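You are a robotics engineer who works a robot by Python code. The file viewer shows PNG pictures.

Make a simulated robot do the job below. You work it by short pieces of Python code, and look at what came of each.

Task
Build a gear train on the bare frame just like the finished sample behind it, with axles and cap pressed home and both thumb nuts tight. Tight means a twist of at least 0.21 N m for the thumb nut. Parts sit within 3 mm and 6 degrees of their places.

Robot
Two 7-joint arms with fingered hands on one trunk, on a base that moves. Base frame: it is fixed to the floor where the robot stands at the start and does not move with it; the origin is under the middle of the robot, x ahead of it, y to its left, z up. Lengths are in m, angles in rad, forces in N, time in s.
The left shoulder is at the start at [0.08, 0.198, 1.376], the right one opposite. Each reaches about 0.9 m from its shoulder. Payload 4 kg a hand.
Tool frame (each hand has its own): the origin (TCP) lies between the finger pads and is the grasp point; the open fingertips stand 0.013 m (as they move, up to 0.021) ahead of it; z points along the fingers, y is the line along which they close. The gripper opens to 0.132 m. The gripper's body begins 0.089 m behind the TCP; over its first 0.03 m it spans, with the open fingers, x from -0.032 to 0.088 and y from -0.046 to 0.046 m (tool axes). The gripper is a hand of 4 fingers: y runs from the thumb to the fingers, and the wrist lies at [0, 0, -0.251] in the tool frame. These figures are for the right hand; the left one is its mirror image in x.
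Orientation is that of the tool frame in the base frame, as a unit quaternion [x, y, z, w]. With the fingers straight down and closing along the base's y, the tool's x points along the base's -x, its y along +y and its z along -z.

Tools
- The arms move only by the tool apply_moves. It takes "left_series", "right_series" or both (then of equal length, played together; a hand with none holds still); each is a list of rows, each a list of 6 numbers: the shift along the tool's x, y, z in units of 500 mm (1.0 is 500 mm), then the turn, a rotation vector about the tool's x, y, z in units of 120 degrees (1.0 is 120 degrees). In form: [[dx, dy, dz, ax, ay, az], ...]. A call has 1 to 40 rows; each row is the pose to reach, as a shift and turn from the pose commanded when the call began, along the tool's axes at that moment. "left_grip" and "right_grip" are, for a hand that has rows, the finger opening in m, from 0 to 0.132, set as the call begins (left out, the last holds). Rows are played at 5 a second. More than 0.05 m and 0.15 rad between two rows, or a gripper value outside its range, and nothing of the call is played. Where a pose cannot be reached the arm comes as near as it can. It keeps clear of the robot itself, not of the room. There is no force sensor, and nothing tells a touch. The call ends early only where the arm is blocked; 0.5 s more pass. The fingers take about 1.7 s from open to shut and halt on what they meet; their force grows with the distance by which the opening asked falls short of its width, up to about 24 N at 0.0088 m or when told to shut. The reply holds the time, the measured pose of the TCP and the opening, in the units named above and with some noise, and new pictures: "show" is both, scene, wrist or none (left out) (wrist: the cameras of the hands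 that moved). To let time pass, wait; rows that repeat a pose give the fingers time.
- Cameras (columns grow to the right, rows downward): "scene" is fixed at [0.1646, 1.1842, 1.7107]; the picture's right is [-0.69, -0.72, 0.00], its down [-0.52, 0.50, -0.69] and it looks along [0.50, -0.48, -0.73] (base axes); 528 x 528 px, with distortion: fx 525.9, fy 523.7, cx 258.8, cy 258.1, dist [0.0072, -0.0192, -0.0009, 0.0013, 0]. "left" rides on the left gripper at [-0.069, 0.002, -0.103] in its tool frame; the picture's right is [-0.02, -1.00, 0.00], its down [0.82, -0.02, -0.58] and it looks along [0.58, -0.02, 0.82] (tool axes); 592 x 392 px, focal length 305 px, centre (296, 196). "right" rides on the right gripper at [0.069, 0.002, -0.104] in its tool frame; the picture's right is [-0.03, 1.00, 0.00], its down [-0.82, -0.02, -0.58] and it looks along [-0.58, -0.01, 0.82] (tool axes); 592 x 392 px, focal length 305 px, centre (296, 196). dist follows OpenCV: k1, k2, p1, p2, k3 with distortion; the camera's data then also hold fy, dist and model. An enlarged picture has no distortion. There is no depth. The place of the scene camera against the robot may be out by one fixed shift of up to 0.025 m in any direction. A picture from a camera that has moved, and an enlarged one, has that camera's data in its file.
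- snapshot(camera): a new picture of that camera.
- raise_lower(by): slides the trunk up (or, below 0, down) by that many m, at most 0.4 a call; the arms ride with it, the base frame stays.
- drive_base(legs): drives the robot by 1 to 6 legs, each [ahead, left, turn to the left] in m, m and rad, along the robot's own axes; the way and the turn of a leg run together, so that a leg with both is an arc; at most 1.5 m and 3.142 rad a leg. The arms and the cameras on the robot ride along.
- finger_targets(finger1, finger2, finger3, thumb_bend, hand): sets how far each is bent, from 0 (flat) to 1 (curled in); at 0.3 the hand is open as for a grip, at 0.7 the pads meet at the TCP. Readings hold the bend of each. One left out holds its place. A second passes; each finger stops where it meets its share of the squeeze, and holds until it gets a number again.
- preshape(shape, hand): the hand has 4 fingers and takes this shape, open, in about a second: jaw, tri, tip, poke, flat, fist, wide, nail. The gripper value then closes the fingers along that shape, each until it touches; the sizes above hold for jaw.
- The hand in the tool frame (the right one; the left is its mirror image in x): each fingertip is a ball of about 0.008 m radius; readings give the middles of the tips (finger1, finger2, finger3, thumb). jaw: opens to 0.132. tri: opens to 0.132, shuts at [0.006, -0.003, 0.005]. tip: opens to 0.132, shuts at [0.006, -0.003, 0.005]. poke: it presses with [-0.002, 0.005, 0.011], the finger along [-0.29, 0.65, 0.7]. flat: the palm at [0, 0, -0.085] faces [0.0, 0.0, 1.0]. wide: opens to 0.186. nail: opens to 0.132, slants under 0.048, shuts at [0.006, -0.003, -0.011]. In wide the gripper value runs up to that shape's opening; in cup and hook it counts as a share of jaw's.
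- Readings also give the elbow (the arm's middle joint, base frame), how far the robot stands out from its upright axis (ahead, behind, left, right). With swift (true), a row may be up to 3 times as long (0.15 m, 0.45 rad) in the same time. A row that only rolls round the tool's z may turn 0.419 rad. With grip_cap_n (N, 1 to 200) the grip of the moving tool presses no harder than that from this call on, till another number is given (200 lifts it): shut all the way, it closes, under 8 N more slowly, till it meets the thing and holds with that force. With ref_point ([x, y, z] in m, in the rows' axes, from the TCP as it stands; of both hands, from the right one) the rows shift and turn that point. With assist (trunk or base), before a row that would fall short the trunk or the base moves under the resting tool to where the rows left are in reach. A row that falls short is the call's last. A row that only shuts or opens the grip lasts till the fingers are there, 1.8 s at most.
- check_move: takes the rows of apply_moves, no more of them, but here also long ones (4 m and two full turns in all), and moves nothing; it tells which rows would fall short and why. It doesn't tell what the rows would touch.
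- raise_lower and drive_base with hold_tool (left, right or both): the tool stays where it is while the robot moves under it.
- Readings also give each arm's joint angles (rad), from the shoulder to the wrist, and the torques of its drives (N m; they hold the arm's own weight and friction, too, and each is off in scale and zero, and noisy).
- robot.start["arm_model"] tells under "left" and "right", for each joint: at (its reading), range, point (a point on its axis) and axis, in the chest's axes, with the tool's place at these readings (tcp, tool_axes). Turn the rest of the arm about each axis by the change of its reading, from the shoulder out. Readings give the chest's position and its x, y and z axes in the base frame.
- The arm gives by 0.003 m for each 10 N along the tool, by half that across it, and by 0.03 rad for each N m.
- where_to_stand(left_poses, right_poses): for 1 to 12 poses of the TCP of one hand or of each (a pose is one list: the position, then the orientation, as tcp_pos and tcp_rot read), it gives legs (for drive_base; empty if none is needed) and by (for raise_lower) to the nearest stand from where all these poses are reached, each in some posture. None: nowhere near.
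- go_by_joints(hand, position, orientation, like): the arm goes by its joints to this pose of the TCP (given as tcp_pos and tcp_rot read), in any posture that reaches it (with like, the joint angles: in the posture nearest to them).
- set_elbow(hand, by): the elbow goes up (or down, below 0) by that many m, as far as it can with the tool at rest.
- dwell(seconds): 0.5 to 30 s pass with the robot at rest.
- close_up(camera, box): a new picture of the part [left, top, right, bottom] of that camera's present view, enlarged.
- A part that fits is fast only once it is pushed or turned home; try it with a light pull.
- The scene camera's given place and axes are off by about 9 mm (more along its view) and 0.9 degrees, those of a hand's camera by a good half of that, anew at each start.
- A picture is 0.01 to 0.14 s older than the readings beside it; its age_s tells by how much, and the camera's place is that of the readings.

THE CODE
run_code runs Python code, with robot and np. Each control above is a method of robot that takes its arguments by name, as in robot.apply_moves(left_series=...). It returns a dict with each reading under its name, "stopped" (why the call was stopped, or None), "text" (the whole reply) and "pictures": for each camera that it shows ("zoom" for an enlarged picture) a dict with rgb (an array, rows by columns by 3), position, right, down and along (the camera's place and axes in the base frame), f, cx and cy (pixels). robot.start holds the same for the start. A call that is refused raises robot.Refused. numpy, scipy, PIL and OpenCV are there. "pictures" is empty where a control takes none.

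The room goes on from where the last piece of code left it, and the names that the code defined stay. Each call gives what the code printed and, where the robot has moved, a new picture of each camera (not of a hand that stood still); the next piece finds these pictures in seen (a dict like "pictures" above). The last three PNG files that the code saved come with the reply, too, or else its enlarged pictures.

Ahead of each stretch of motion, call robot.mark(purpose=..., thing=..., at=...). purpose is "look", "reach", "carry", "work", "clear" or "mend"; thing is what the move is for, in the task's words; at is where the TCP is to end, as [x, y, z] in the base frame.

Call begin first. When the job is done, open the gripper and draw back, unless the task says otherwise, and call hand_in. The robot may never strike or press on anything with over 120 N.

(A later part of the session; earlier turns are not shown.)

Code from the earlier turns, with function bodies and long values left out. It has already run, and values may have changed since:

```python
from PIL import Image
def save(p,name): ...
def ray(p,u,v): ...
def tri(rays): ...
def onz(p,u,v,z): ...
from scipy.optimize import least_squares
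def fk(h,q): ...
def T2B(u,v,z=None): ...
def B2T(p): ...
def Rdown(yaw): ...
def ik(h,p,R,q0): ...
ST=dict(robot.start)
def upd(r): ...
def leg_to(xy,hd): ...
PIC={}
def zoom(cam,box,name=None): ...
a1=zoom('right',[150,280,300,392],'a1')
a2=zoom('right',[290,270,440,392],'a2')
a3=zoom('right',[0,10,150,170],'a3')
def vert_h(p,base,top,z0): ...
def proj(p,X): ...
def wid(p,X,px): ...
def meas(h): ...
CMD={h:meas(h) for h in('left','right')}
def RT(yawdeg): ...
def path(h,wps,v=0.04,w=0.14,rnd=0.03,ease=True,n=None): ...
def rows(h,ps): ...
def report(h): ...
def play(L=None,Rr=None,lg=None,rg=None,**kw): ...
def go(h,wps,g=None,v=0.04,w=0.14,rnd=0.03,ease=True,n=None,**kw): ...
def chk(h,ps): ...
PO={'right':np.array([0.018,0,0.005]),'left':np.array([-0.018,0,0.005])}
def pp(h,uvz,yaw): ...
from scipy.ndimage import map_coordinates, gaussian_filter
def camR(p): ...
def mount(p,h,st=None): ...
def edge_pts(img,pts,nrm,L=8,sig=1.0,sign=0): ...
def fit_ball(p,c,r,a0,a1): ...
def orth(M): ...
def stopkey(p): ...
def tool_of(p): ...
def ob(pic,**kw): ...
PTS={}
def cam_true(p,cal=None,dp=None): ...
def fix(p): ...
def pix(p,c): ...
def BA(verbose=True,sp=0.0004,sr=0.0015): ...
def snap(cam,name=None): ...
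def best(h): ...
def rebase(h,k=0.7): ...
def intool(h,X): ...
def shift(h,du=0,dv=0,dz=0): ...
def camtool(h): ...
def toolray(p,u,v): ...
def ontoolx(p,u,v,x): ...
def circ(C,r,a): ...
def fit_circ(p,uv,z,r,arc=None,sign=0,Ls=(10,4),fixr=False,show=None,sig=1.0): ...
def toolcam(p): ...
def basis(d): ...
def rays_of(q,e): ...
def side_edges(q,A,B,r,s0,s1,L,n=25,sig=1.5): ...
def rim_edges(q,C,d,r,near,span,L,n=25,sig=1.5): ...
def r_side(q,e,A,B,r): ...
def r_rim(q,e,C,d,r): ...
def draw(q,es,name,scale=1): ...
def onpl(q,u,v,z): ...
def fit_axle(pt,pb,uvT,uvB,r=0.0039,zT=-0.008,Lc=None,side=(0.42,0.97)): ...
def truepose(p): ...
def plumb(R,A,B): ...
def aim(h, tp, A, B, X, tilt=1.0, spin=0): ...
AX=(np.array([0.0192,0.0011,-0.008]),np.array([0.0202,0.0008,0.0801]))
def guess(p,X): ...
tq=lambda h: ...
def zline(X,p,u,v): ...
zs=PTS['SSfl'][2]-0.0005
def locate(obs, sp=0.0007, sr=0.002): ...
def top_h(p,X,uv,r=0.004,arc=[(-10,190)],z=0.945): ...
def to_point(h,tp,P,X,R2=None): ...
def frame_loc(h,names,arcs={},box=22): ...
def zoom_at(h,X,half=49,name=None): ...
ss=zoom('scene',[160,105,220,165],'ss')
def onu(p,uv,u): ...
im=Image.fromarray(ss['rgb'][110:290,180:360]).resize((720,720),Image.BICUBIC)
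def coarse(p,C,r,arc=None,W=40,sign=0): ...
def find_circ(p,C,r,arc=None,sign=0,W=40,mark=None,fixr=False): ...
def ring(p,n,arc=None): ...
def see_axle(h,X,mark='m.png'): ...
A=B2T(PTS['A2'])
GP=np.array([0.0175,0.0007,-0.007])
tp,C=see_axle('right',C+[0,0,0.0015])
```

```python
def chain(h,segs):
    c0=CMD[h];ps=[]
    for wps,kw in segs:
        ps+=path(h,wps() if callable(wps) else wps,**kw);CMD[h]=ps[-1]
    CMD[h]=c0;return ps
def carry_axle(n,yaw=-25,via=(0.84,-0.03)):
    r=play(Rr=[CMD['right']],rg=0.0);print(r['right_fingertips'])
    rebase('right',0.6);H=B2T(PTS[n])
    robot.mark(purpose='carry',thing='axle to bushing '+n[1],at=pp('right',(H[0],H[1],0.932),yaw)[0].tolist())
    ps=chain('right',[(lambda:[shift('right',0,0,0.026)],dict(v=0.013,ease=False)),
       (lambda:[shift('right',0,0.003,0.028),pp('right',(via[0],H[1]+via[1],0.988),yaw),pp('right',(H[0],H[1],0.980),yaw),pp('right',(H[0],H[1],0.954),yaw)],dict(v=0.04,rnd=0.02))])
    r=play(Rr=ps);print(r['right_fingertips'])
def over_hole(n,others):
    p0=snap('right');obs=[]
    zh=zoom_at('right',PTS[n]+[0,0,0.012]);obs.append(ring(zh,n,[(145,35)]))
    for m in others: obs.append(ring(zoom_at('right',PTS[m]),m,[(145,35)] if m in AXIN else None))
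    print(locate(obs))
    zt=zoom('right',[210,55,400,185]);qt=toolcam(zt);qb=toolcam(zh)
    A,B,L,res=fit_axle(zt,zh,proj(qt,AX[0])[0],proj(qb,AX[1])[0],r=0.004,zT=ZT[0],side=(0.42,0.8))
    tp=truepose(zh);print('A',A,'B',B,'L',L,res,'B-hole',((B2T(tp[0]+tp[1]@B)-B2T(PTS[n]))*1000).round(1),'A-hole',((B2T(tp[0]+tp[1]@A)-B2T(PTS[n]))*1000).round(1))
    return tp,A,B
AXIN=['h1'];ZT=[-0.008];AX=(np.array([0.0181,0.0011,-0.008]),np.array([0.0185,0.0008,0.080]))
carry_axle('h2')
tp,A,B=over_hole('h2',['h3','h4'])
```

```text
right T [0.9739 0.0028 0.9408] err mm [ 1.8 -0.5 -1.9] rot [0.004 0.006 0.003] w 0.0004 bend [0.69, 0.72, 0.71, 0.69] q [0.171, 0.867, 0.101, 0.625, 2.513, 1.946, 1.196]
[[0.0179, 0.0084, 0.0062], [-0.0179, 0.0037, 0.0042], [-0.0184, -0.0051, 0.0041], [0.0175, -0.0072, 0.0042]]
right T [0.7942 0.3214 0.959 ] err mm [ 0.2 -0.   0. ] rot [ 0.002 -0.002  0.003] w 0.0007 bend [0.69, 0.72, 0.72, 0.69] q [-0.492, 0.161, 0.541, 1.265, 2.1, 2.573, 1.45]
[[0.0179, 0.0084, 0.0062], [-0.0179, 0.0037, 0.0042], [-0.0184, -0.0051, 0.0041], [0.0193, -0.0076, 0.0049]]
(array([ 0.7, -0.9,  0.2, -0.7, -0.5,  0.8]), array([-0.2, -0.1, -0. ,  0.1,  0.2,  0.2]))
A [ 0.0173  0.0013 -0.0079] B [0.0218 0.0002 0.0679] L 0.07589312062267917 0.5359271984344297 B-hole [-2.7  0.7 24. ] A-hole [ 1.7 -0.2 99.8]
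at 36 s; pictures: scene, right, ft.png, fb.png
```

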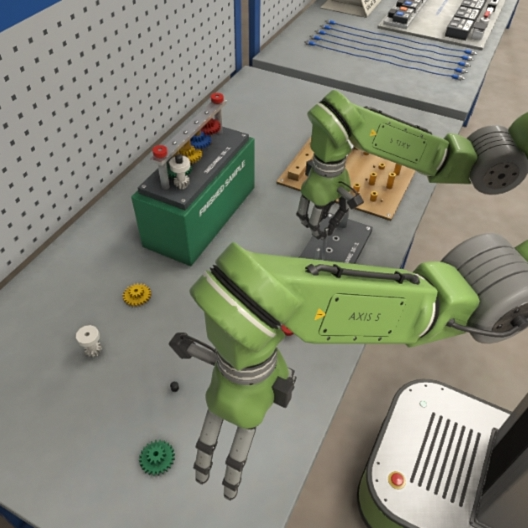

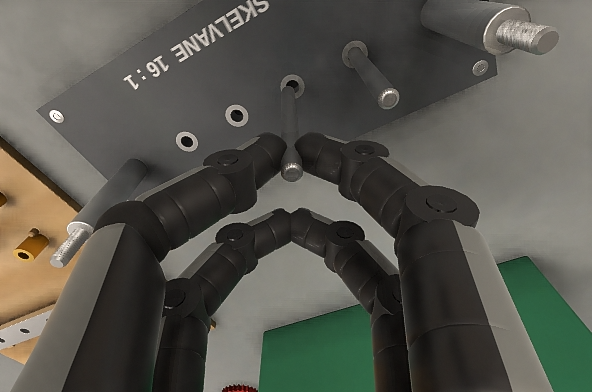

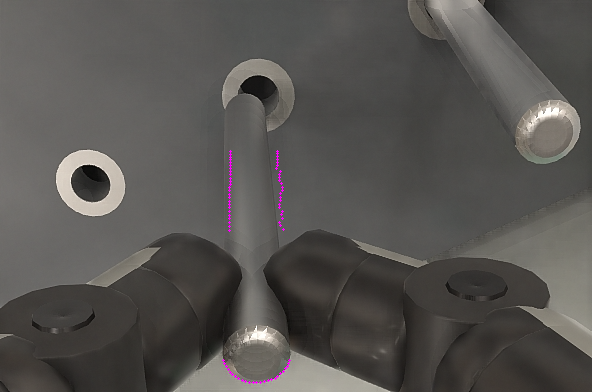

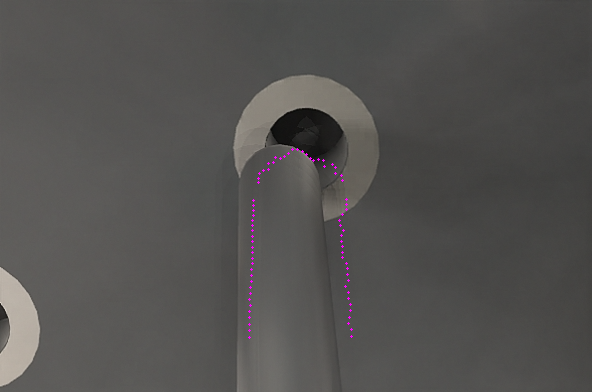

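```python
zh=zoom_at('right',PTS['h2']+[0,0,0.012]);zt=zoom('right',[210,55,400,185])
def axfit(n,zt,zh,uT,uB,Lc=0.088):
    A,B,L,res=fit_axle(zt,zh,uT,uB,r=0.00398,zT=ZT[0],side=(0.42,0.8),Lc=Lc)
    tp=truepose(zh);print('A',A,'B',B,'L',L,res,'B-hole',((B2T(tp[0]+tp[1]@B)-B2T(PTS[n]))*1000).round(1),'A-hole',((B2T(tp[0]+tp[1]@A)-B2T(PTS[n]))*1000).round(1))
    return tp,A,B
tp,A,B=axfit('h2',zt,zh,(257,352),(280,186),None)
tp,A,B=axfit('h2',zt,zh,(257,352),(280,186))
```

```text
A [ 0.0189  0.0014 -0.0103] B [ 0.0199 -0.0017  0.0775] L 0.08780626334631579 0.22516778507509527 B-hole [-1.7 -1.9 14.4] A-hole [  0.2   0.5 102.1]
A [ 0.019   0.0014 -0.0103] B [ 0.0198 -0.0017  0.0776] L 0.0879992302104424 0.20863972958019145 B-hole [-1.7 -1.9 14.2] A-hole [  0.2   0.6 102.2]
at 36 s; pictures: ft.png, fb.png
```

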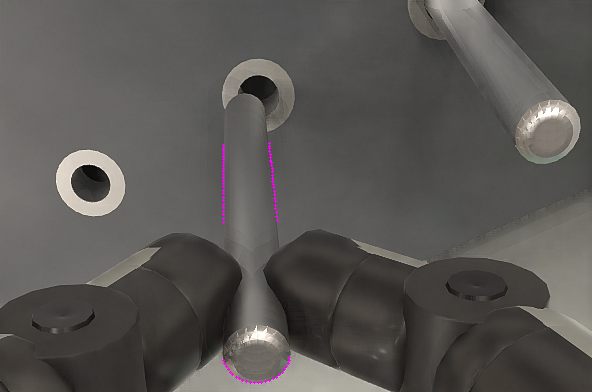

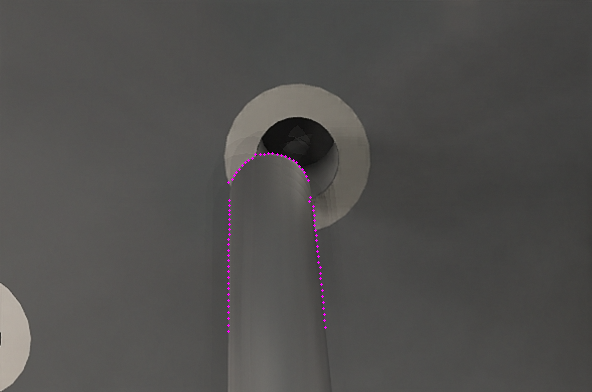

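```python
def recheck(n,A,B,others):
    zh=zoom_at('right',PTS[n]+[0,0,0.012]);obs=[ring(zh,n,[(145,35)])]
    for m in others: obs.append(ring(zoom_at('right',PTS[m]),m,[(145,35)] if m in AXIN else None))
    print(locate(obs));zt=zoom('right',[210,55,400,185]);ZT[0]=A[2]
    return axfit(n,zt,zh,proj(toolcam(zt),A)[0],proj(toolcam(zh),B)[0])
r=go('right',[aim('right',tp,A,B,PTS['h2']+[0,0,0.0045])],v=0.006)
tp,A,B=recheck('h2',A,B,['h3','h4'])
```

```text
right T [0.7948 0.3209 0.9481] err mm [ 0.8 -0.3 -1.3] rot [0.    0.001 0.005] w 0.0006 bend [0.69, 0.72, 0.72, 0.7] q [-0.483, 0.15, 0.492, 1.318, 2.176, 2.496, 1.508]
(array([-0.7, -0.3, -0.5,  0. ,  0.4,  0. ]), array([-0.2, -0. , -0. , -0.1,  0.1, -0.1]))
A [ 0.0191  0.0013 -0.0103] B [ 0.0186 -0.0015  0.0825] L 0.09283643640556688 0.2402288996563662 B-hole [ 0.5 -0.2 -0.5] A-hole [-0.7  0.1 92.4]
at 37 s; pictures: scene, right, ft.png, fb.png
```

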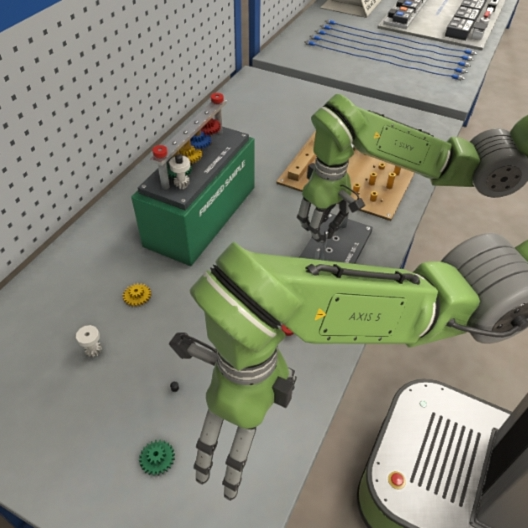

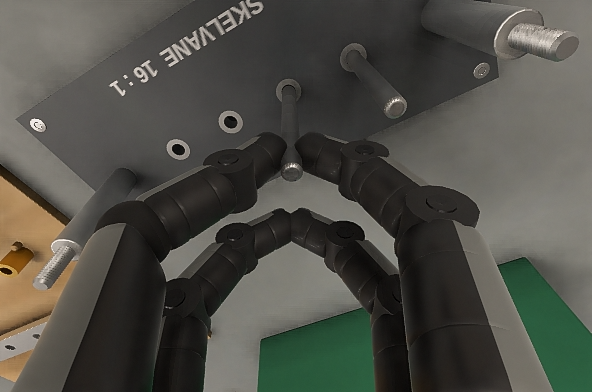

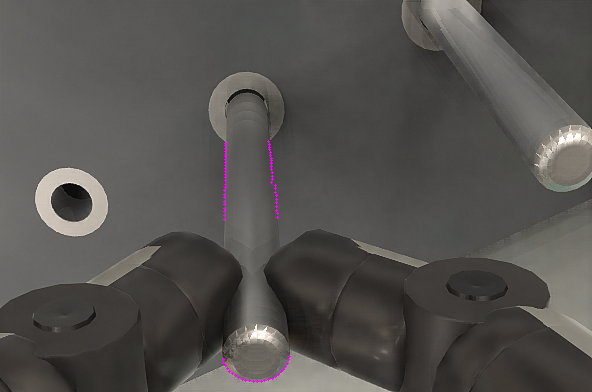

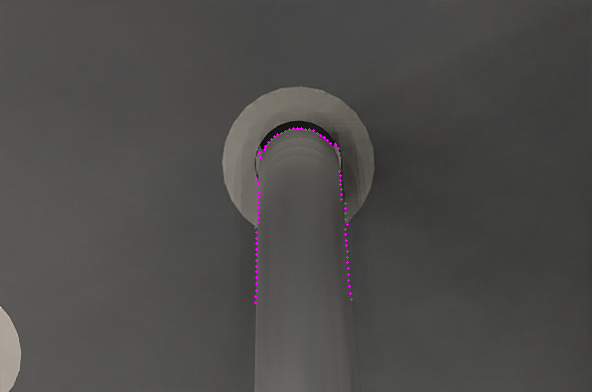

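```python
t0=np.array(ST['right_joint torques'])
robot.mark(purpose='work',thing='press second axle home',at=shift('right',0,0,-0.013)[0].tolist())
r=go('right',[shift('right',0.0,0.0,-0.0165)],v=0.004,rnd=0,ease=False);print(np.array(ST['right_joint torques'])-t0,r['right_fingertips'])
def axle_height(n,others,z=0.081):
    obs=[ring(zoom_at('right',PTS[m]),m,[(145,35)] if m in AXIN+[n] else None) for m in [n]+others];print(locate(obs))
    k=zoom_at('right',PTS[n]+[0,0,z]);uv=coarse(k,PTS[n]+[0,0,z-0.0015],0.004)
    print(n,top_h(k,PTS[n],uv,z=0.947,arc=None))
axle_height('h2',['h3','h4'])
```

```text
right T [0.7944 0.3211 0.9364] err mm [ 0.4 -0.   3.5] rot [0.004 0.001 0.003] w 0.0005 bend [0.7, 0.72, 0.72, 0.7] q [-0.482, 0.162, 0.445, 1.321, 2.227, 2.433, 1.553]
[ 0.79 -4.78 -4.69 -2.45 -0.11 -0.14 -0.06] [[0.0179, 0.0084, 0.0062], [-0.0179, 0.0037, 0.0042], [-0.0184, -0.0051, 0.0041], [0.0193, -0.0076, 0.0049]]
(array([ 0.1, -1.3, -0. , -0.3,  0. , -0.2]), array([-0.1,  0.2, -0.1, -0. ,  0. , -0.1]))
h2 {'by_size': np.float64(0.079), 'by_axis': np.float64(0.0795), 'off': 0.0, 'res': np.float64(0.015)}
at 39 s; pictures: scene, right, 150_zoom.png, 152_zoom.png, 154_zoom.png
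```

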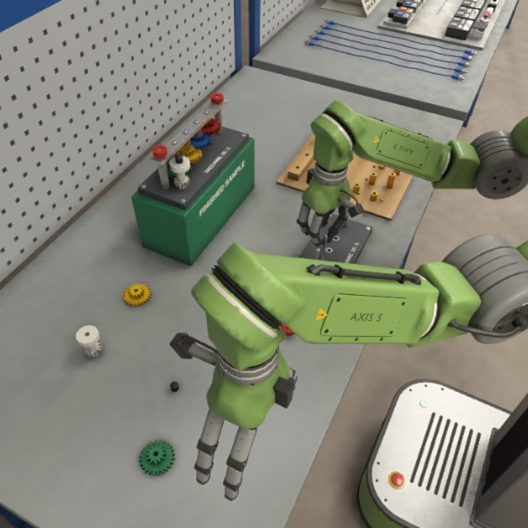

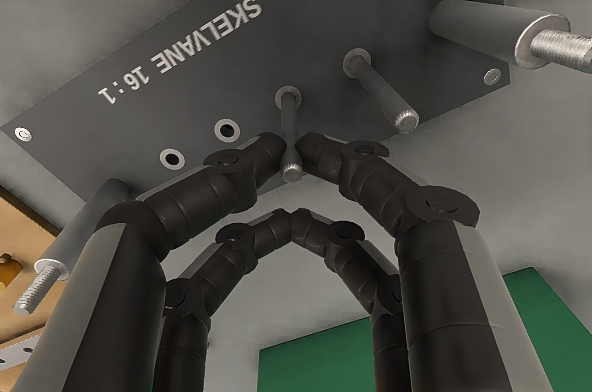

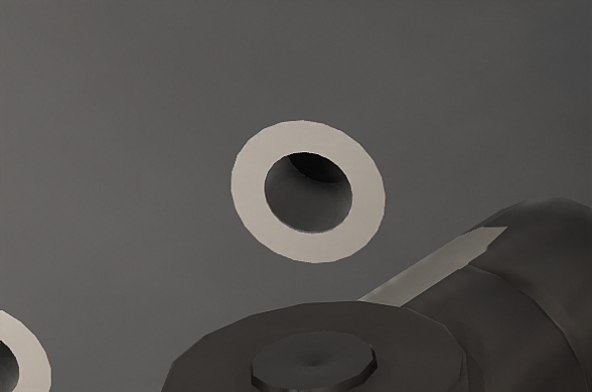

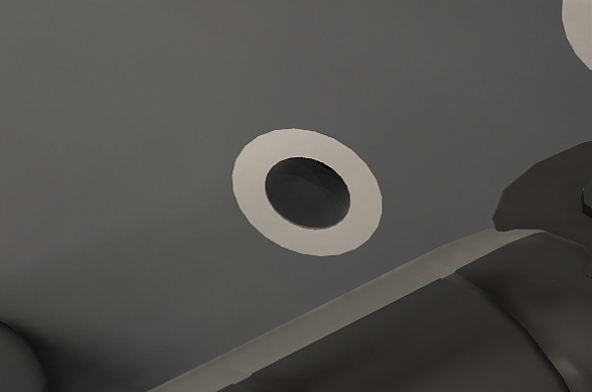

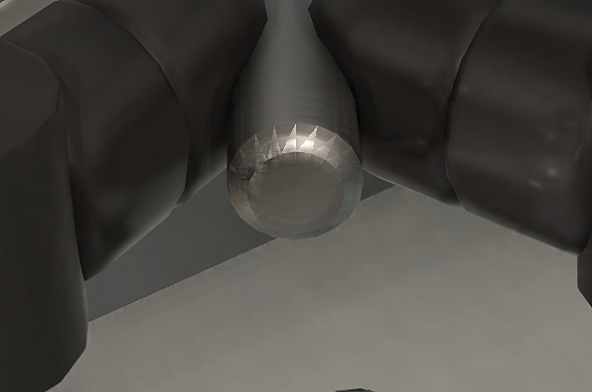

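```python
r=go('right',[shift('right',0.0,0.0,0.008)],v=0.004,rnd=0,ease=False);print(np.array(ST['right_joint torques'])-t0,r['right_fingertips'])
axle_height('h2',['h3','h4'])
```

```text
right T [0.7945 0.3218 0.9382] err mm [ 0.5  0.6 -2.7] rot [-0.004 -0.001  0.005] w 0.0 bend [0.69, 0.72, 0.72, 0.7] q [-0.487, 0.152, 0.461, 1.326, 2.206, 2.452, 1.543]
[-0.16  1.33  2.19  1.53 -0.1   0.12 -0.02] [[0.0179, 0.0084, 0.0062], [-0.0179, 0.0037, 0.0042], [-0.0184, -0.0051, 0.0041], [0.0193, -0.0076, 0.0049]]
(array([ 0. , -1.4,  0. , -0.6, -0. ,  0.2]), array([-0.2,  0. , -0.1, -0. ,  0.1,  0. ]))
h2 {'by_size': np.float64(0.0794), 'by_axis': np.float64(0.0797), 'off': 0.0001, 'res': np.float64(0.017)}
at 40 s; pictures: scene, 160_zoom.png, 162_zoom.png, 164_zoom.png
```

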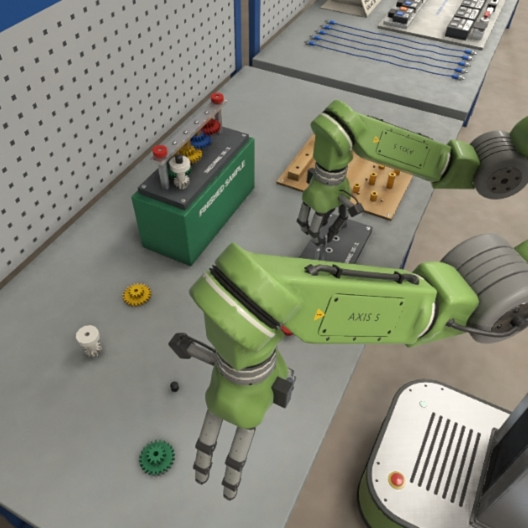

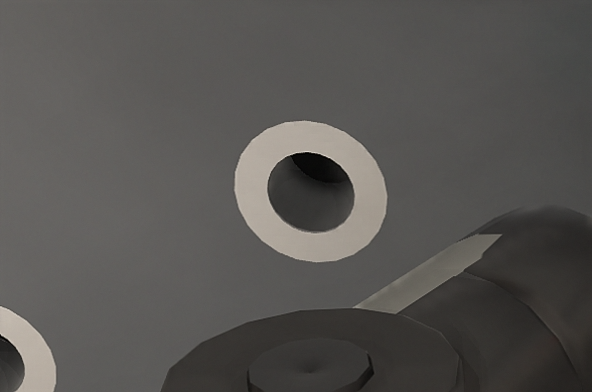

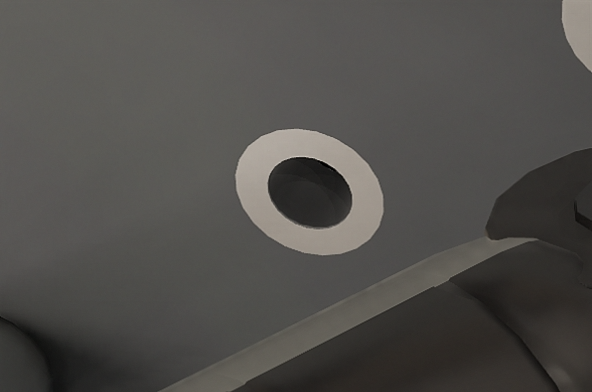

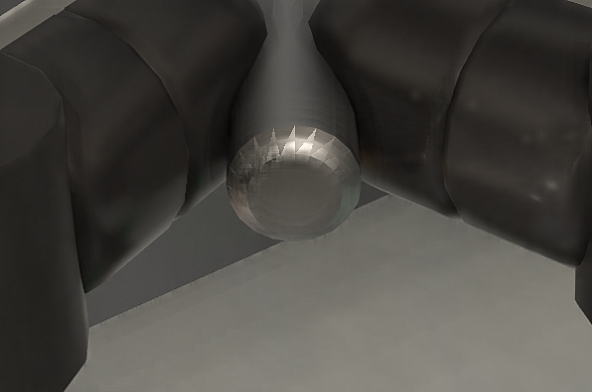

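```python
def to_axle(n,yaw=-25):
    A=B2T(PTS[n]);p=B2T(CMD['right'][0]+CMD['right'][1]@PO['right'])
    robot.mark(purpose='reach',thing='axle '+n[1],at=pp('right',(A[0],A[1],0.939),yaw)[0].tolist())
    ps=[CMD['right']]+path('right',[shift('right',0,0,0.05),pp('right',(A[0]-0.01,A[1]+0.02,0.995),yaw),pp('right',(A[0],A[1],0.967),yaw)],rnd=0.025)
    r=play(Rr=ps,rg=0.02)
    tp,C=see_axle('right',PTS[n])
    r=go('right',[to_point('right',tp,GP,C)],v=0.015)
    return see_axle('right',C+[0,0,0.0015])
AXIN.append('h2');GP=np.array([0.0178,0.0004,-0.006])
tp,C=to_axle('A3')
```

```text
right T [ 0.9752 -0.0571  0.9724] err mm [ 1.2 -0.1  0.4] rot [-0.    -0.002  0.001] w 0.0219 bend [0.64, 0.64, 0.64, 0.63] q [0.267, 0.96, 0.068, 0.593, 2.494, 1.977, 1.084]
axle r 0.00399 res 0.018 in tool [0.0195 0.0007 0.0227] vs map [-0.6  0.7 -1.5]
right T [ 0.9734 -0.0565  0.9436] err mm [ 0.7 -0.5  0.3] rot [-0.    -0.004 -0.001] w 0.0219 bend [0.64, 0.64, 0.64, 0.63] q [0.265, 0.99, -0.005, 0.553, 2.555, 1.857, 1.147]
axle r 0.004 res 0.011 in tool [ 0.0171  0.0005 -0.0067] vs map [ 1.2  0.7 -1.5]
at 46 s; pictures: scene, right, m.png
```

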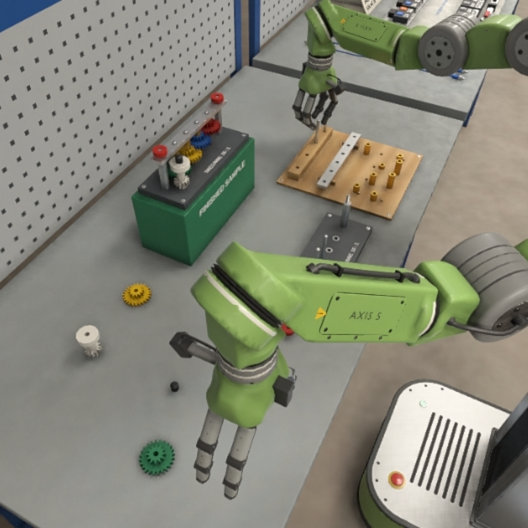

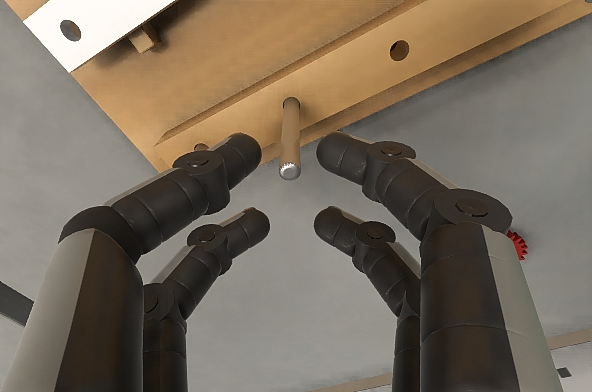

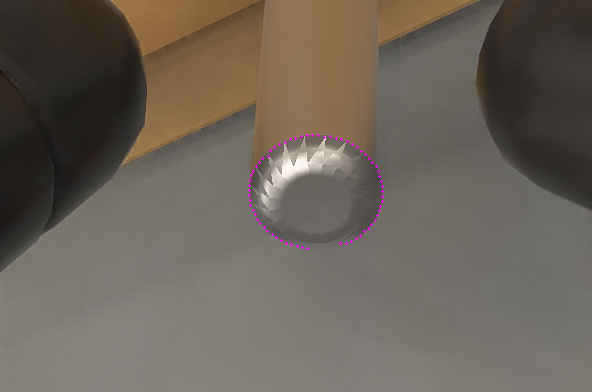

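```python
def gradmag(img,sig=1.5):
    im=gaussian_filter(img.astype(float),(sig,sig,0));gy,gx=np.gradient(im,axis=(0,1));return gx,gy
def sil_pts(q,A,B,r,s0,s1,n=15):
    d=(B-A)/np.linalg.norm(B-A);P=[];N=[]
    for sg in(1,-1):
        X=A+np.linspace(s0,s1,n)[:,None]*(B-A);w=X-q['position'];wp=w-np.outer(w@d,d);dist=np.linalg.norm(wp,axis=1)[:,None];wp/=dist
        k=r/dist;pts=proj(q,X+r*(np.cross(d,wp)*sg*np.sqrt(1-k**2)-wp*k));t=pts[-1]-pts[0];t/=np.linalg.norm(t);P.append(pts);N.append(np.tile([t[1],-t[0]],(n,1)))
    w=q['position']-B;w-=d*(w@d);w/=np.linalg.norm(w);m=np.cross(d,w);a=np.radians(np.linspace(-70,70,20));f=lambda a:proj(q,B+r*(np.outer(np.cos(a),w)+np.outer(np.sin(a),m)))
    pts=f(a);t=f(a+.01)-pts;t/=np.linalg.norm(t,axis=1)[:,None];P.append(pts);N.append(np.c_[t[:,1],-t[:,0]])
    return np.vstack(P),np.vstack(N)
def score(G,P,N):
    gx,gy=G;X=np.clip(P[:,0].astype(int),0,gx.shape[1]-1);Y=np.clip(P[:,1].astype(int),0,gx.shape[0]-1)
    return np.sqrt(np.linalg.norm(gx[Y,X]*N[:,:1]+gy[Y,X]*N[:,1:],axis=1)).mean()
def over_hole(n,others):
    zh=zoom_at('right',PTS[n]+[0,0,0.012]);obs=[ring(zh,n,[(145,35)])]
    for m in others: obs.append(ring(zoom_at('right',PTS[m]),m,[(145,35)] if m in AXIN else None))
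    print(locate(obs));zt=zoom('right',[210,55,400,185]);qt=toolcam(zt);qb=toolcam(zh)
    tp=truepose(zt);X=tp[0]+tp[1]@np.array([0.018,0.001,ZT[0]]);uT=coarse(zt,X,0.004,[(-10,190)],W=20)
    A=onpl(qt,*uT,ZT[0]);G=gradmag(zh['rgb'])
    c=[(score(G,*sil_pts(qb,A,A+[dx,dy,0.088],0.004,0.55,0.98)),dx,dy) for dx in np.arange(-.008,.008,.0003) for dy in np.arange(-.006,.006,.0002)]
    _,dx,dy=max(c);return axfit(n,zt,zh,uT,proj(qb,A+[dx,dy,0.088])[0])
ZT[0]=-0.0085
carry_axle('h3')
tp,A,B=over_hole('h3',['h2','h4'])
```

```text
right T [ 0.973  -0.0562  0.9436] err mm [ 0.4 -0.2  0.3] rot [-0.    -0.002  0.001] w 0.0015 bend [0.7, 0.71, 0.71, 0.69] q [0.265, 0.986, -0.003, 0.557, 2.553, 1.861, 1.145]
[[0.0176, 0.0087, 0.0052], [-0.0182, 0.0045, 0.004], [-0.0186, -0.0056, 0.0049], [0.0189, -0.0102, 0.0041]]
right T [0.7939 0.2826 0.9589] err mm [-0.6  2.3 -0.1] rot [-0.002 -0.004  0.001] w 0.0015 bend [0.72, 0.72, 0.72, 0.7] q [-0.417, 0.099, 0.548, 1.349, 2.037, 2.646, 1.314]
[[0.0182, 0.0028, 0.0042], [-0.0182, 0.0045, 0.004], [-0.0182, -0.0049, 0.004], [0.019, -0.0053, 0.0029]]
(array([ 1.1, -0.7,  0. , -0.5, -0.7,  0.1]), array([-0. ,  0. , -0.1,  0.1,  0.1,  0. ]))
A [ 0.0194  0.0032 -0.0085] B [0.0206 0.     0.0794] L 0.08800386672984838 1.3905540857003447 B-hole [-3.4  1.9 12.9] A-hole [ -1.1   4.5 100.8]
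at 51 s; pictures: scene, right, ft.png, fb.png
```

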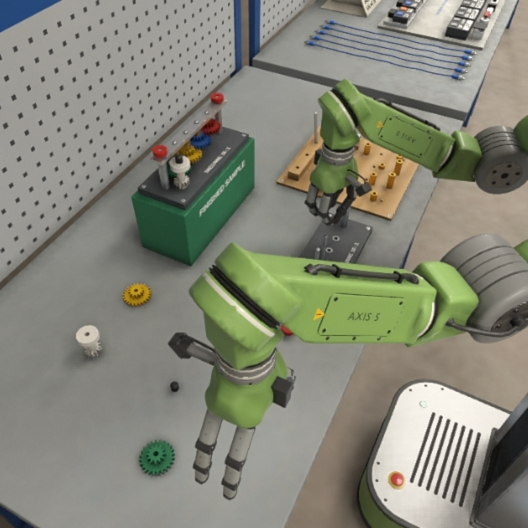

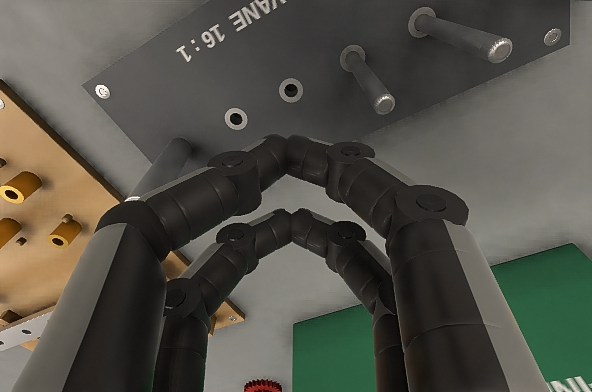

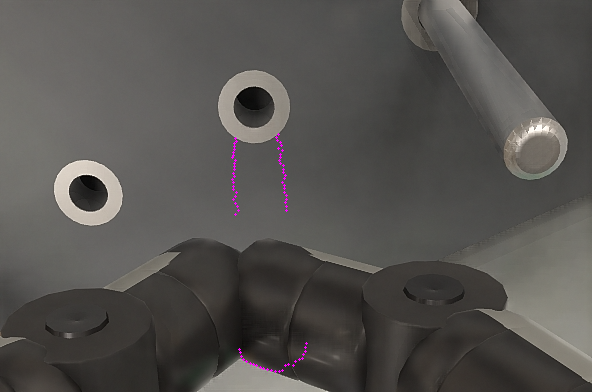

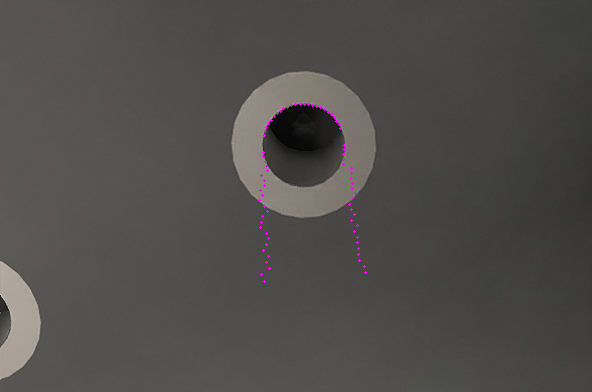

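```python
s1=zoom('scene',[265,85,425,245]);s2=zoom('right',[0,150,300,392]);s3=zoom('scene',[280,95,360,175])
for n in('A3','A4'):print(n,guess(s3,PTS[n]))
```

```text
A3 [253.0576 164.1327]
A4 [310.4143  90.1826]
at 51 s; pictures: 184_zoom.png, 185_zoom.png, 186_zoom.png
```

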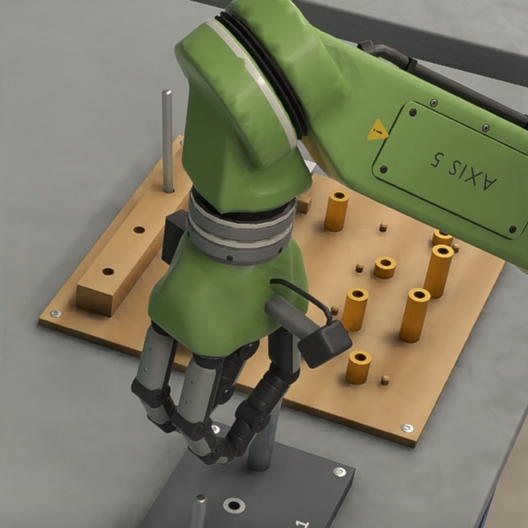

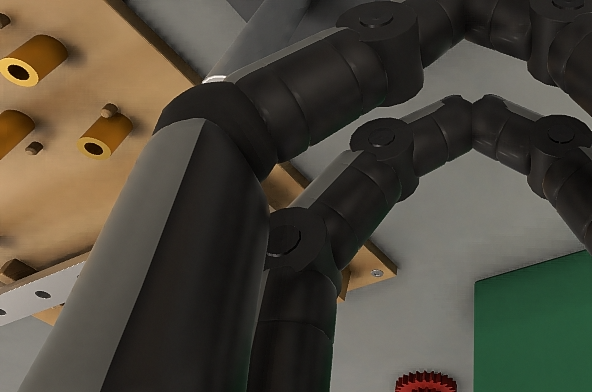

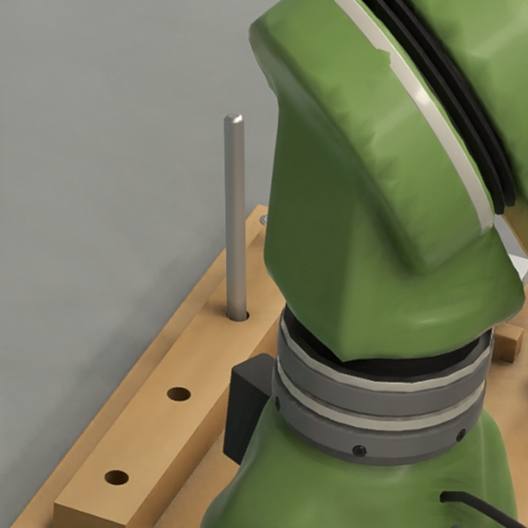

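```python
PIC['s3']=s3
q=fix(s3);Hh=onz(q,238,317,0.8796);print('hole',B2T(Hh))
for z in(0.955,0.96,0.965):
    X=onz(q,234,118,z);print(B2T(X),np.linalg.norm(X-Hh))
robot.mark(purpose='mend',thing='third axle',at=pp('right',(0.968,-0.05,0.955),-25)[0].tolist())
r=go('right',[shift('right',0.003,-0.003,0.04),pp('right',(0.955,-0.03,1.01),-25),pp('right',(0.966,-0.05,0.992),-25)],g=0.024,rnd=0.025)
t1=zoom('right',[220,55,370,175],'t1');t2=zoom('scene',[290,85,360,155],'t2')
```

```text
hole [ 0.9576 -0.0501  0.8796]
[ 0.9753 -0.0705  0.955 ] 0.08008978076015129
[ 0.9725 -0.0629  0.96  ] 0.08276424667384476
[ 0.9697 -0.0554  0.965 ] 0.08640503668270494
right T [ 0.9821 -0.0591  0.9975] err mm [-0.2 -1.5  0.5] rot [ 0.004 -0.     0.001] w 0.0238 bend [0.63, 0.63, 0.63, 0.63] q [0.267, 1.012, 0.052, 0.597, 2.463, 2.04, 1.051]
at 54 s; pictures: scene, right, 188_zoom.png, 189_zoom.png
```

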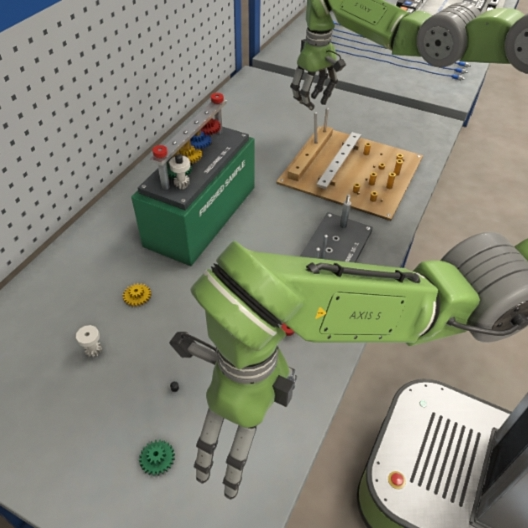

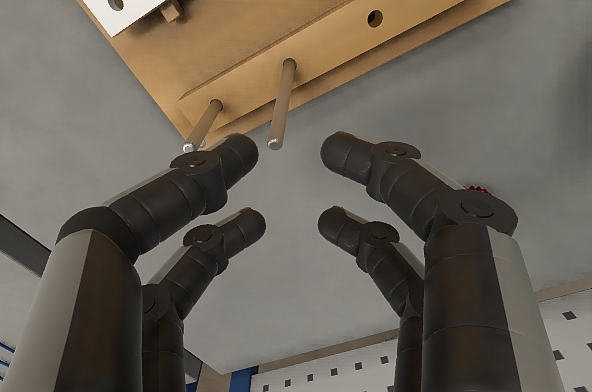

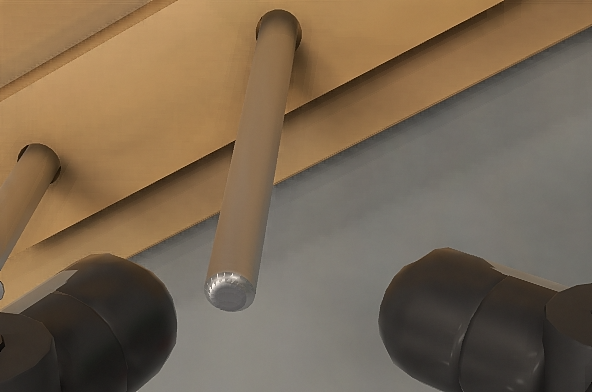

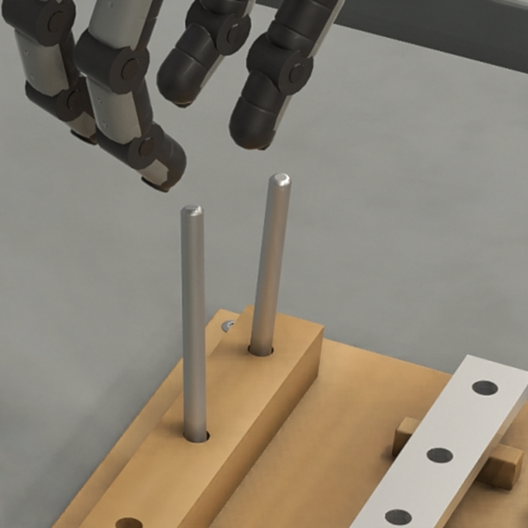

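```python
Xt,e=tri([ray(fix(t1),229,296),ray(fix(t2),191,208)]);Xh,e2=tri([ray(fix(t1),279,32),ray(fix(t2),197,437)])
print(B2T(Xt),e,B2T(Xh),e2,np.linalg.norm(Xt-Xh))
dax=(Xh-Xt)/np.linalg.norm(Xh-Xt);print(B2T(dax),np.degrees(np.arccos(-dax[2])))
print(find_circ(t1,Xt+dax*0.0015,0.004,W=10)[1:])
```

```text
[ 0.9727 -0.0641  0.9597] [0.0006777812708118251, 0.0006777812708116371] [ 0.9564 -0.0484  0.8811] [0.0004986016980567389, 0.00049860169805691] 0.08178214931284927
[-0.1998  0.1917 -0.9609] 16.07509333245698
(np.float64(0.0034391906569414244), array([0.9392, 0.2595, 0.9583]), np.float64(0.12421907267207936))
at 54 s; pictures: none, as the robot has not moved
```

```python
q1,q2=fix(t1),fix(t2);A=Xt+dax*0.0015;B=Xh.copy()
for L in(6,4):
    d=(B-A)/np.linalg.norm(B-A);e1_=side_edges(q1,A,B,0.004,0.05,0.9,L);e2_=side_edges(q2,A,B,0.004,0.05,0.9,L);rt=rim_edges(q1,A,d,0.004,False,70,L)
    def f(x):
        A=x[:3];B=np.r_[x[3:5],0.8796];d=(B-A)/np.linalg.norm(B-A)
        return np.r_[r_side(q1,e1_,A,B,0.00398)/1e-4,r_side(q2,e2_,A,B,0.00398)/4e-4,r_rim(q1,rt,A,d,0.00398)/1e-4]
    s=least_squares(f,np.r_[A,B[:2]],loss='soft_l1',x_scale=1e-3);A=s.x[:3];B=np.r_[s.x[3:5],0.8796]
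print(B2T(A),B2T(B),np.median(np.abs(s.fun)));draw(q1,[e1_,rt],'m.png')
```

```text
[ 0.9728 -0.0646  0.9566] [ 0.9582 -0.0505  0.8796] 0.3989763550613177
at 54 s; pictures: m.png
```

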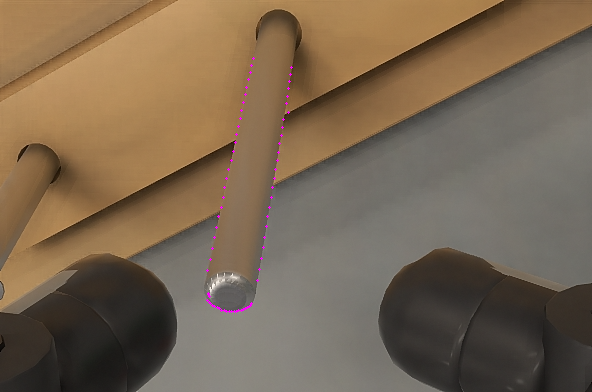

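```python
dax=(B-A)/np.linalg.norm(B-A);G3=A+dax*0.012;A3t=A.copy();H3=B.copy()
r=go('right',[to_point('right',truepose(t1),np.array([0.0187,0.0003,0.005]),G3)],v=0.018)
t3=zoom('right',[210,55,400,185],'t3');t4=zoom('scene',[290,85,360,155],'t4')
q1=fix(t3);A=A3t.copy();B=H3.copy()
for L in(12,6,4):
    d=(B-A)/np.linalg.norm(B-A);e1_=side_edges(q1,A,B,0.004,0.02,0.9,L);rt=rim_edges(q1,A,d,0.004,False,70,L)
    def f(x):
        A=x[:3];B=np.r_[x[3:5],0.8796];d=(B-A)/np.linalg.norm(B-A)
        return np.r_[r_side(q1,e1_,A,B,0.00398)/1e-4,r_rim(q1,rt,A,d,0.00398)/1e-4,(A[2]-A3t[2])/2e-4]
    s=least_squares(f,np.r_[A,B[:2]],loss='soft_l1',x_scale=1e-3);A=s.x[:3];B=np.r_[s.x[3:5],0.8796]
tp=truepose(t3);print(B2T(A),B2T(B),np.median(np.abs(s.fun)),'pinch pt in tool',tp[1].T@(A+dax*0.012-tp[0]));draw(q1,[e1_,rt],'m.png')
```

```text
right T [ 0.9867 -0.0663  0.9622] err mm [-2.2  2.8 12.8] rot [-0.    -0.002  0.001] w 0.0238 bend [0.63, 0.63, 0.63, 0.63] q [0.276, 1.203, -0.148, 0.401, 2.606, 1.747, 1.187]
[ 0.9715 -0.0631  0.9566] [ 0.9594 -0.0505  0.8796] 0.569955633167021 pinch pt in tool [ 0.0193 -0.0016  0.018 ]
at 56 s; pictures: scene, right, m.png
```

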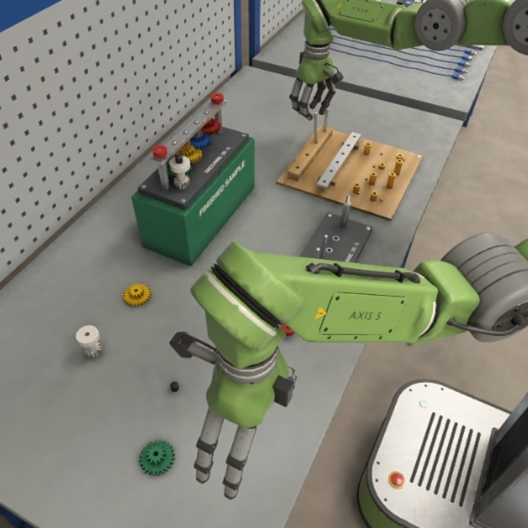

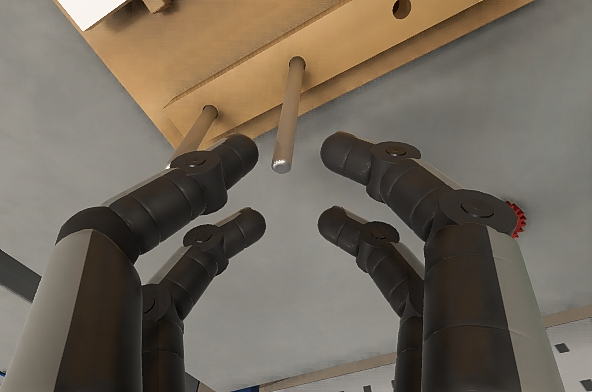

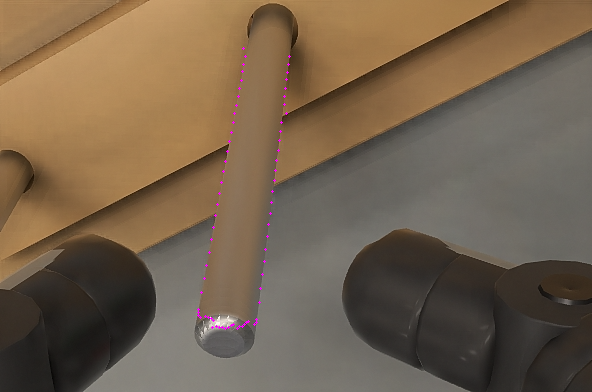

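```python
print(r['text'][:300]);print(r['chest position'],r['stopped'])
r=upd(robot.raise_lower(by=-0.06,hold_tool='right'));print(r['text'][:1500])
```

```text
time: 55.9
left_tcp_pos: [0.38, 1.0033, 1.1004]
left_tcp_rot: [-0.164, 0.986, -0.001, -0.001]
left_grip_width: 0.1319
left_shape: jaw
left_bend: [0.3, 0.3, 0.3, 0.3]
left_fingertips: [[-0.0184, 0.074, 0.0049], [0.0184, 0.0744, 0.0057], [0.0186, -0.0738, 0.0048], [-0.0183, -0.0742, 0.0046]]
left_join
[0.1953, 0.3894, 1.3972] None
time: 57.4
left_tcp_pos: [0.3802, 1.0033, 1.0417]
left_tcp_rot: [-0.164, 0.986, 0.0, -0.001]
left_grip_width: 0.1319
left_shape: jaw
left_bend: [0.3, 0.3, 0.3, 0.3]
left_fingertips: [[-0.0184, 0.074, 0.0049], [0.0184, 0.0744, 0.0057], [0.0186, -0.0738, 0.0048], [-0.0183, -0.0742, 0.0046]]
left_joint angles: [0.833, -0.127, 1.56, 0.611, 1.23, -2.791, 1.969]
left_joint torques: [-0.37, 11.82, 12.15, 5.77, -0.07, 0.14, -0.07]
left_elbow: [0.2639, 0.7404, 1.1882]
right_tcp_pos: [0.9535, 0.2618, 0.9637]
right_tcp_rot: [0.05, 0.999, 0.0, 0.002]
right_grip_width: 0.0238
right_shape: tip
right_bend: [0.63, 0.63, 0.63, 0.63]
right_fingertips: [[0.0179, 0.0203, 0.0052], [-0.0181, 0.0203, 0.0039], [-0.0185, -0.0201, 0.0059], [0.0192, -0.0197, 0.0057]]
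right_joint angles: [0.276, 1.073, -0.028, 0.674, 2.417, 2.117, 0.998]
right_joint torques: [0.16, 25.23, 15.78, 5.76, -0.07, 0.08, -0.02]
right_elbow: [0.6433, 0.2452, 1.2049]
trunk travel left (down, up): [-0.747, 0.093]
robot x, y, heading: [0.1942, 0.3841, 0.33]
stands out: [0.739, 0.275, 0.605, 0.431]
chest position: [0.1954, 0.3882, 1.3402]
chest axes: [[0.9458, 0.3248, -0.003], [-0.3248, 0.9458, -0.0003], [0.0028, 0.0013, 1.0]]
at 57 s; pictures: scene, left
```

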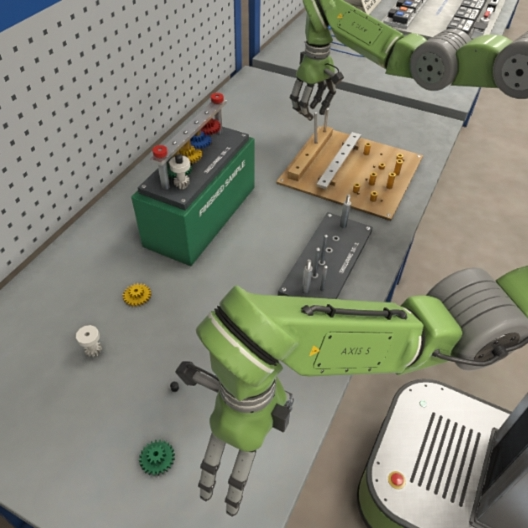

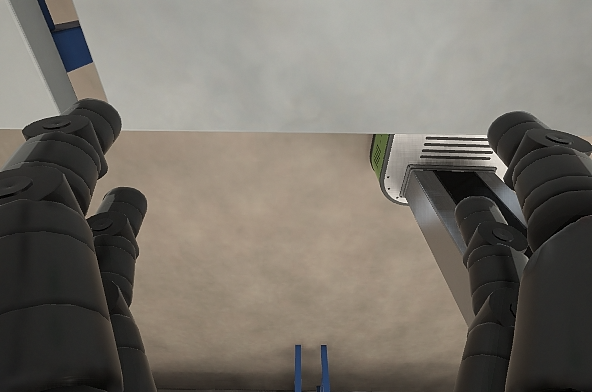

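```python
rebase('right',1.0);rebase('left',1.0)
def lean_fit(uvT):
    z=zoom('right',[210,55,400,185]);q1=fix(z);A=A3t.copy();B=H3.copy()
    if uvT is None: uvT=coarse(z,A,0.004,[(0,180)],W=25)
    A=onz(q1,*uvT,A3t[2])
    for L in(8,5,4):
        d=(B-A)/np.linalg.norm(B-A);e1_=side_edges(q1,A,B,0.004,0.02,0.9,L);rt=rim_edges(q1,A,d,0.004,False,70,L*0.7)
        def f(x):
            A=x[:3];B=np.r_[x[3:5],0.8796];d=(B-A)/np.linalg.norm(B-A)
            return np.r_[r_side(q1,e1_,A,B,0.00398)/1e-4,r_rim(q1,rt,A,d,0.00398)/1e-4,(A[2]-A3t[2])/2e-4]
        s=least_squares(f,np.r_[A,B[:2]],loss='soft_l1',x_scale=1e-3);A=s.x[:3];B=np.r_[s.x[3:5],0.8796]
    tp=truepose(z);G=A+dax*0.012;print(B2T(A),B2T(B),np.median(np.abs(s.fun)),'pinch pt in tool',tp[1].T@(G-tp[0]));draw(q1,[e1_,rt],'m.png')
    return tp,G
tp,G3=lean_fit(None)
```

```text
[ 0.976  -0.0658  0.957 ] [ 0.9556 -0.0475  0.8796] 0.6361086153534867 pinch pt in tool [ 0.0132 -0.0025  0.0198]
at 57 s; pictures: m.png
```

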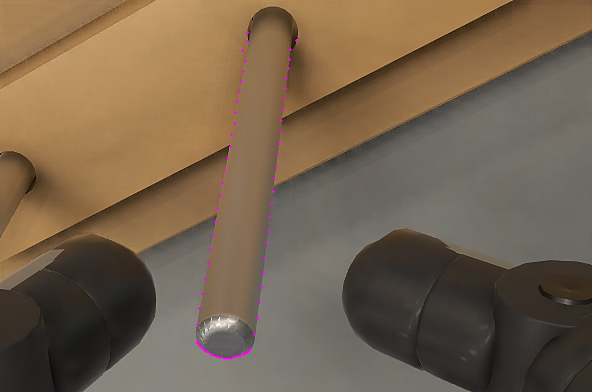

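```python
t5=zoom('right',[235,120,335,186],'t5');t6=zoom('right',[210,55,400,185],'t6')
Xt,e=tri([ray(fix(t1),229,296),ray(fix(t6),225,339),ray(fix(t2),191,208)]);print(B2T(Xt),e)
print(B2T(onz(fix(t6),273,33,0.8796)),B2T(onz(fix(t1),279,32,0.8796)),B2T(onz(fix(t2),197,437,0.8796)))
```

```text
[ 0.9733 -0.0644  0.9598] [0.0012587862010172736, 0.0011631863828311848, 0.0002066394185867812]
[ 0.959  -0.0496  0.8796] [ 0.9562 -0.0487  0.8796] [ 0.9577 -0.0505  0.8796]
at 57 s; pictures: 200_zoom.png, 201_zoom.png
```

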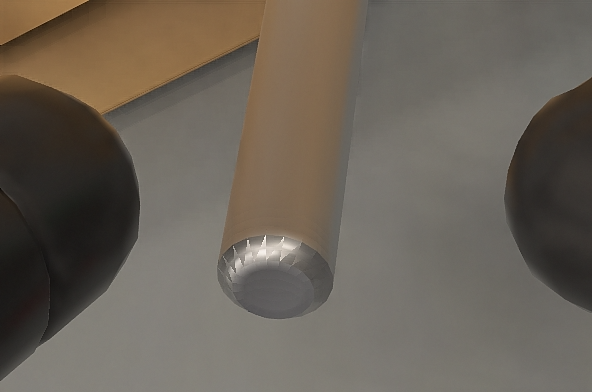

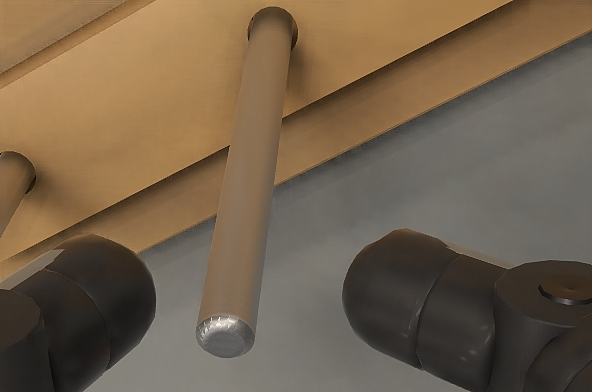

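```python
def tool_fit(z,A,dirT,s1=0.5,r=0.00398):
    q=toolcam(z)
    for L in(8,4,3):
        B=A+dirT*0.08;es=side_edges(q,A,B,r,0.02,s1,L);rt=rim_edges(q,A,dirT,r,False,85,L)
        s=least_squares(lambda x:np.r_[r_side(q,es,x,x+dirT*.08,r)/1e-4,r_rim(q,rt,x,dirT,r)/0.5e-4],A,loss='soft_l1',x_scale=1e-3);A=s.x
    draw(q,[es,rt],'m.png');return A,np.median(np.abs(s.fun))
tp=truepose(t5);dT=tp[1].T@dax;o,d=toolray(t5,276,276);A=o+d*0.1229/(d@camtool('right')[1][:,2]);print(A)
A,res=tool_fit(t5,A,dT);print(A,res,B2T(tp[0]+tp[1]@A));G=A+dT*0.012;print(G)
r=go('right',[to_point('right',tp,np.array([0.0187,0.0003,0.005]),tp[0]+tp[1]@G)],v=0.01)
t7=zoom('right',[240,135,340,201],'t7')
A2_,res=tool_fit(t7,np.array([0.0187,0.0003,0.005])-dT*0.012,dT,0.3);print(A2_+dT*0.012,res)
```

```text
[ 0.0126 -0.0031  0.0049]
[ 0.0124 -0.0032  0.0051] 0.22673330904207645 [ 0.9742 -0.0646  0.9601]
[ 0.0154 -0.0022  0.0166]
right T [ 0.989  -0.0695  0.9511] err mm [ 0.3  0.9 -1.7] rot [0.002 0.002 0.001] w 0.0238 bend [0.63, 0.63, 0.63, 0.63] q [0.281, 1.119, -0.075, 0.614, 2.468, 2.03, 1.044]
[0.0185 0.0001 0.0045] 0.1740692148052055
at 58 s; pictures: scene, right, m.png
```

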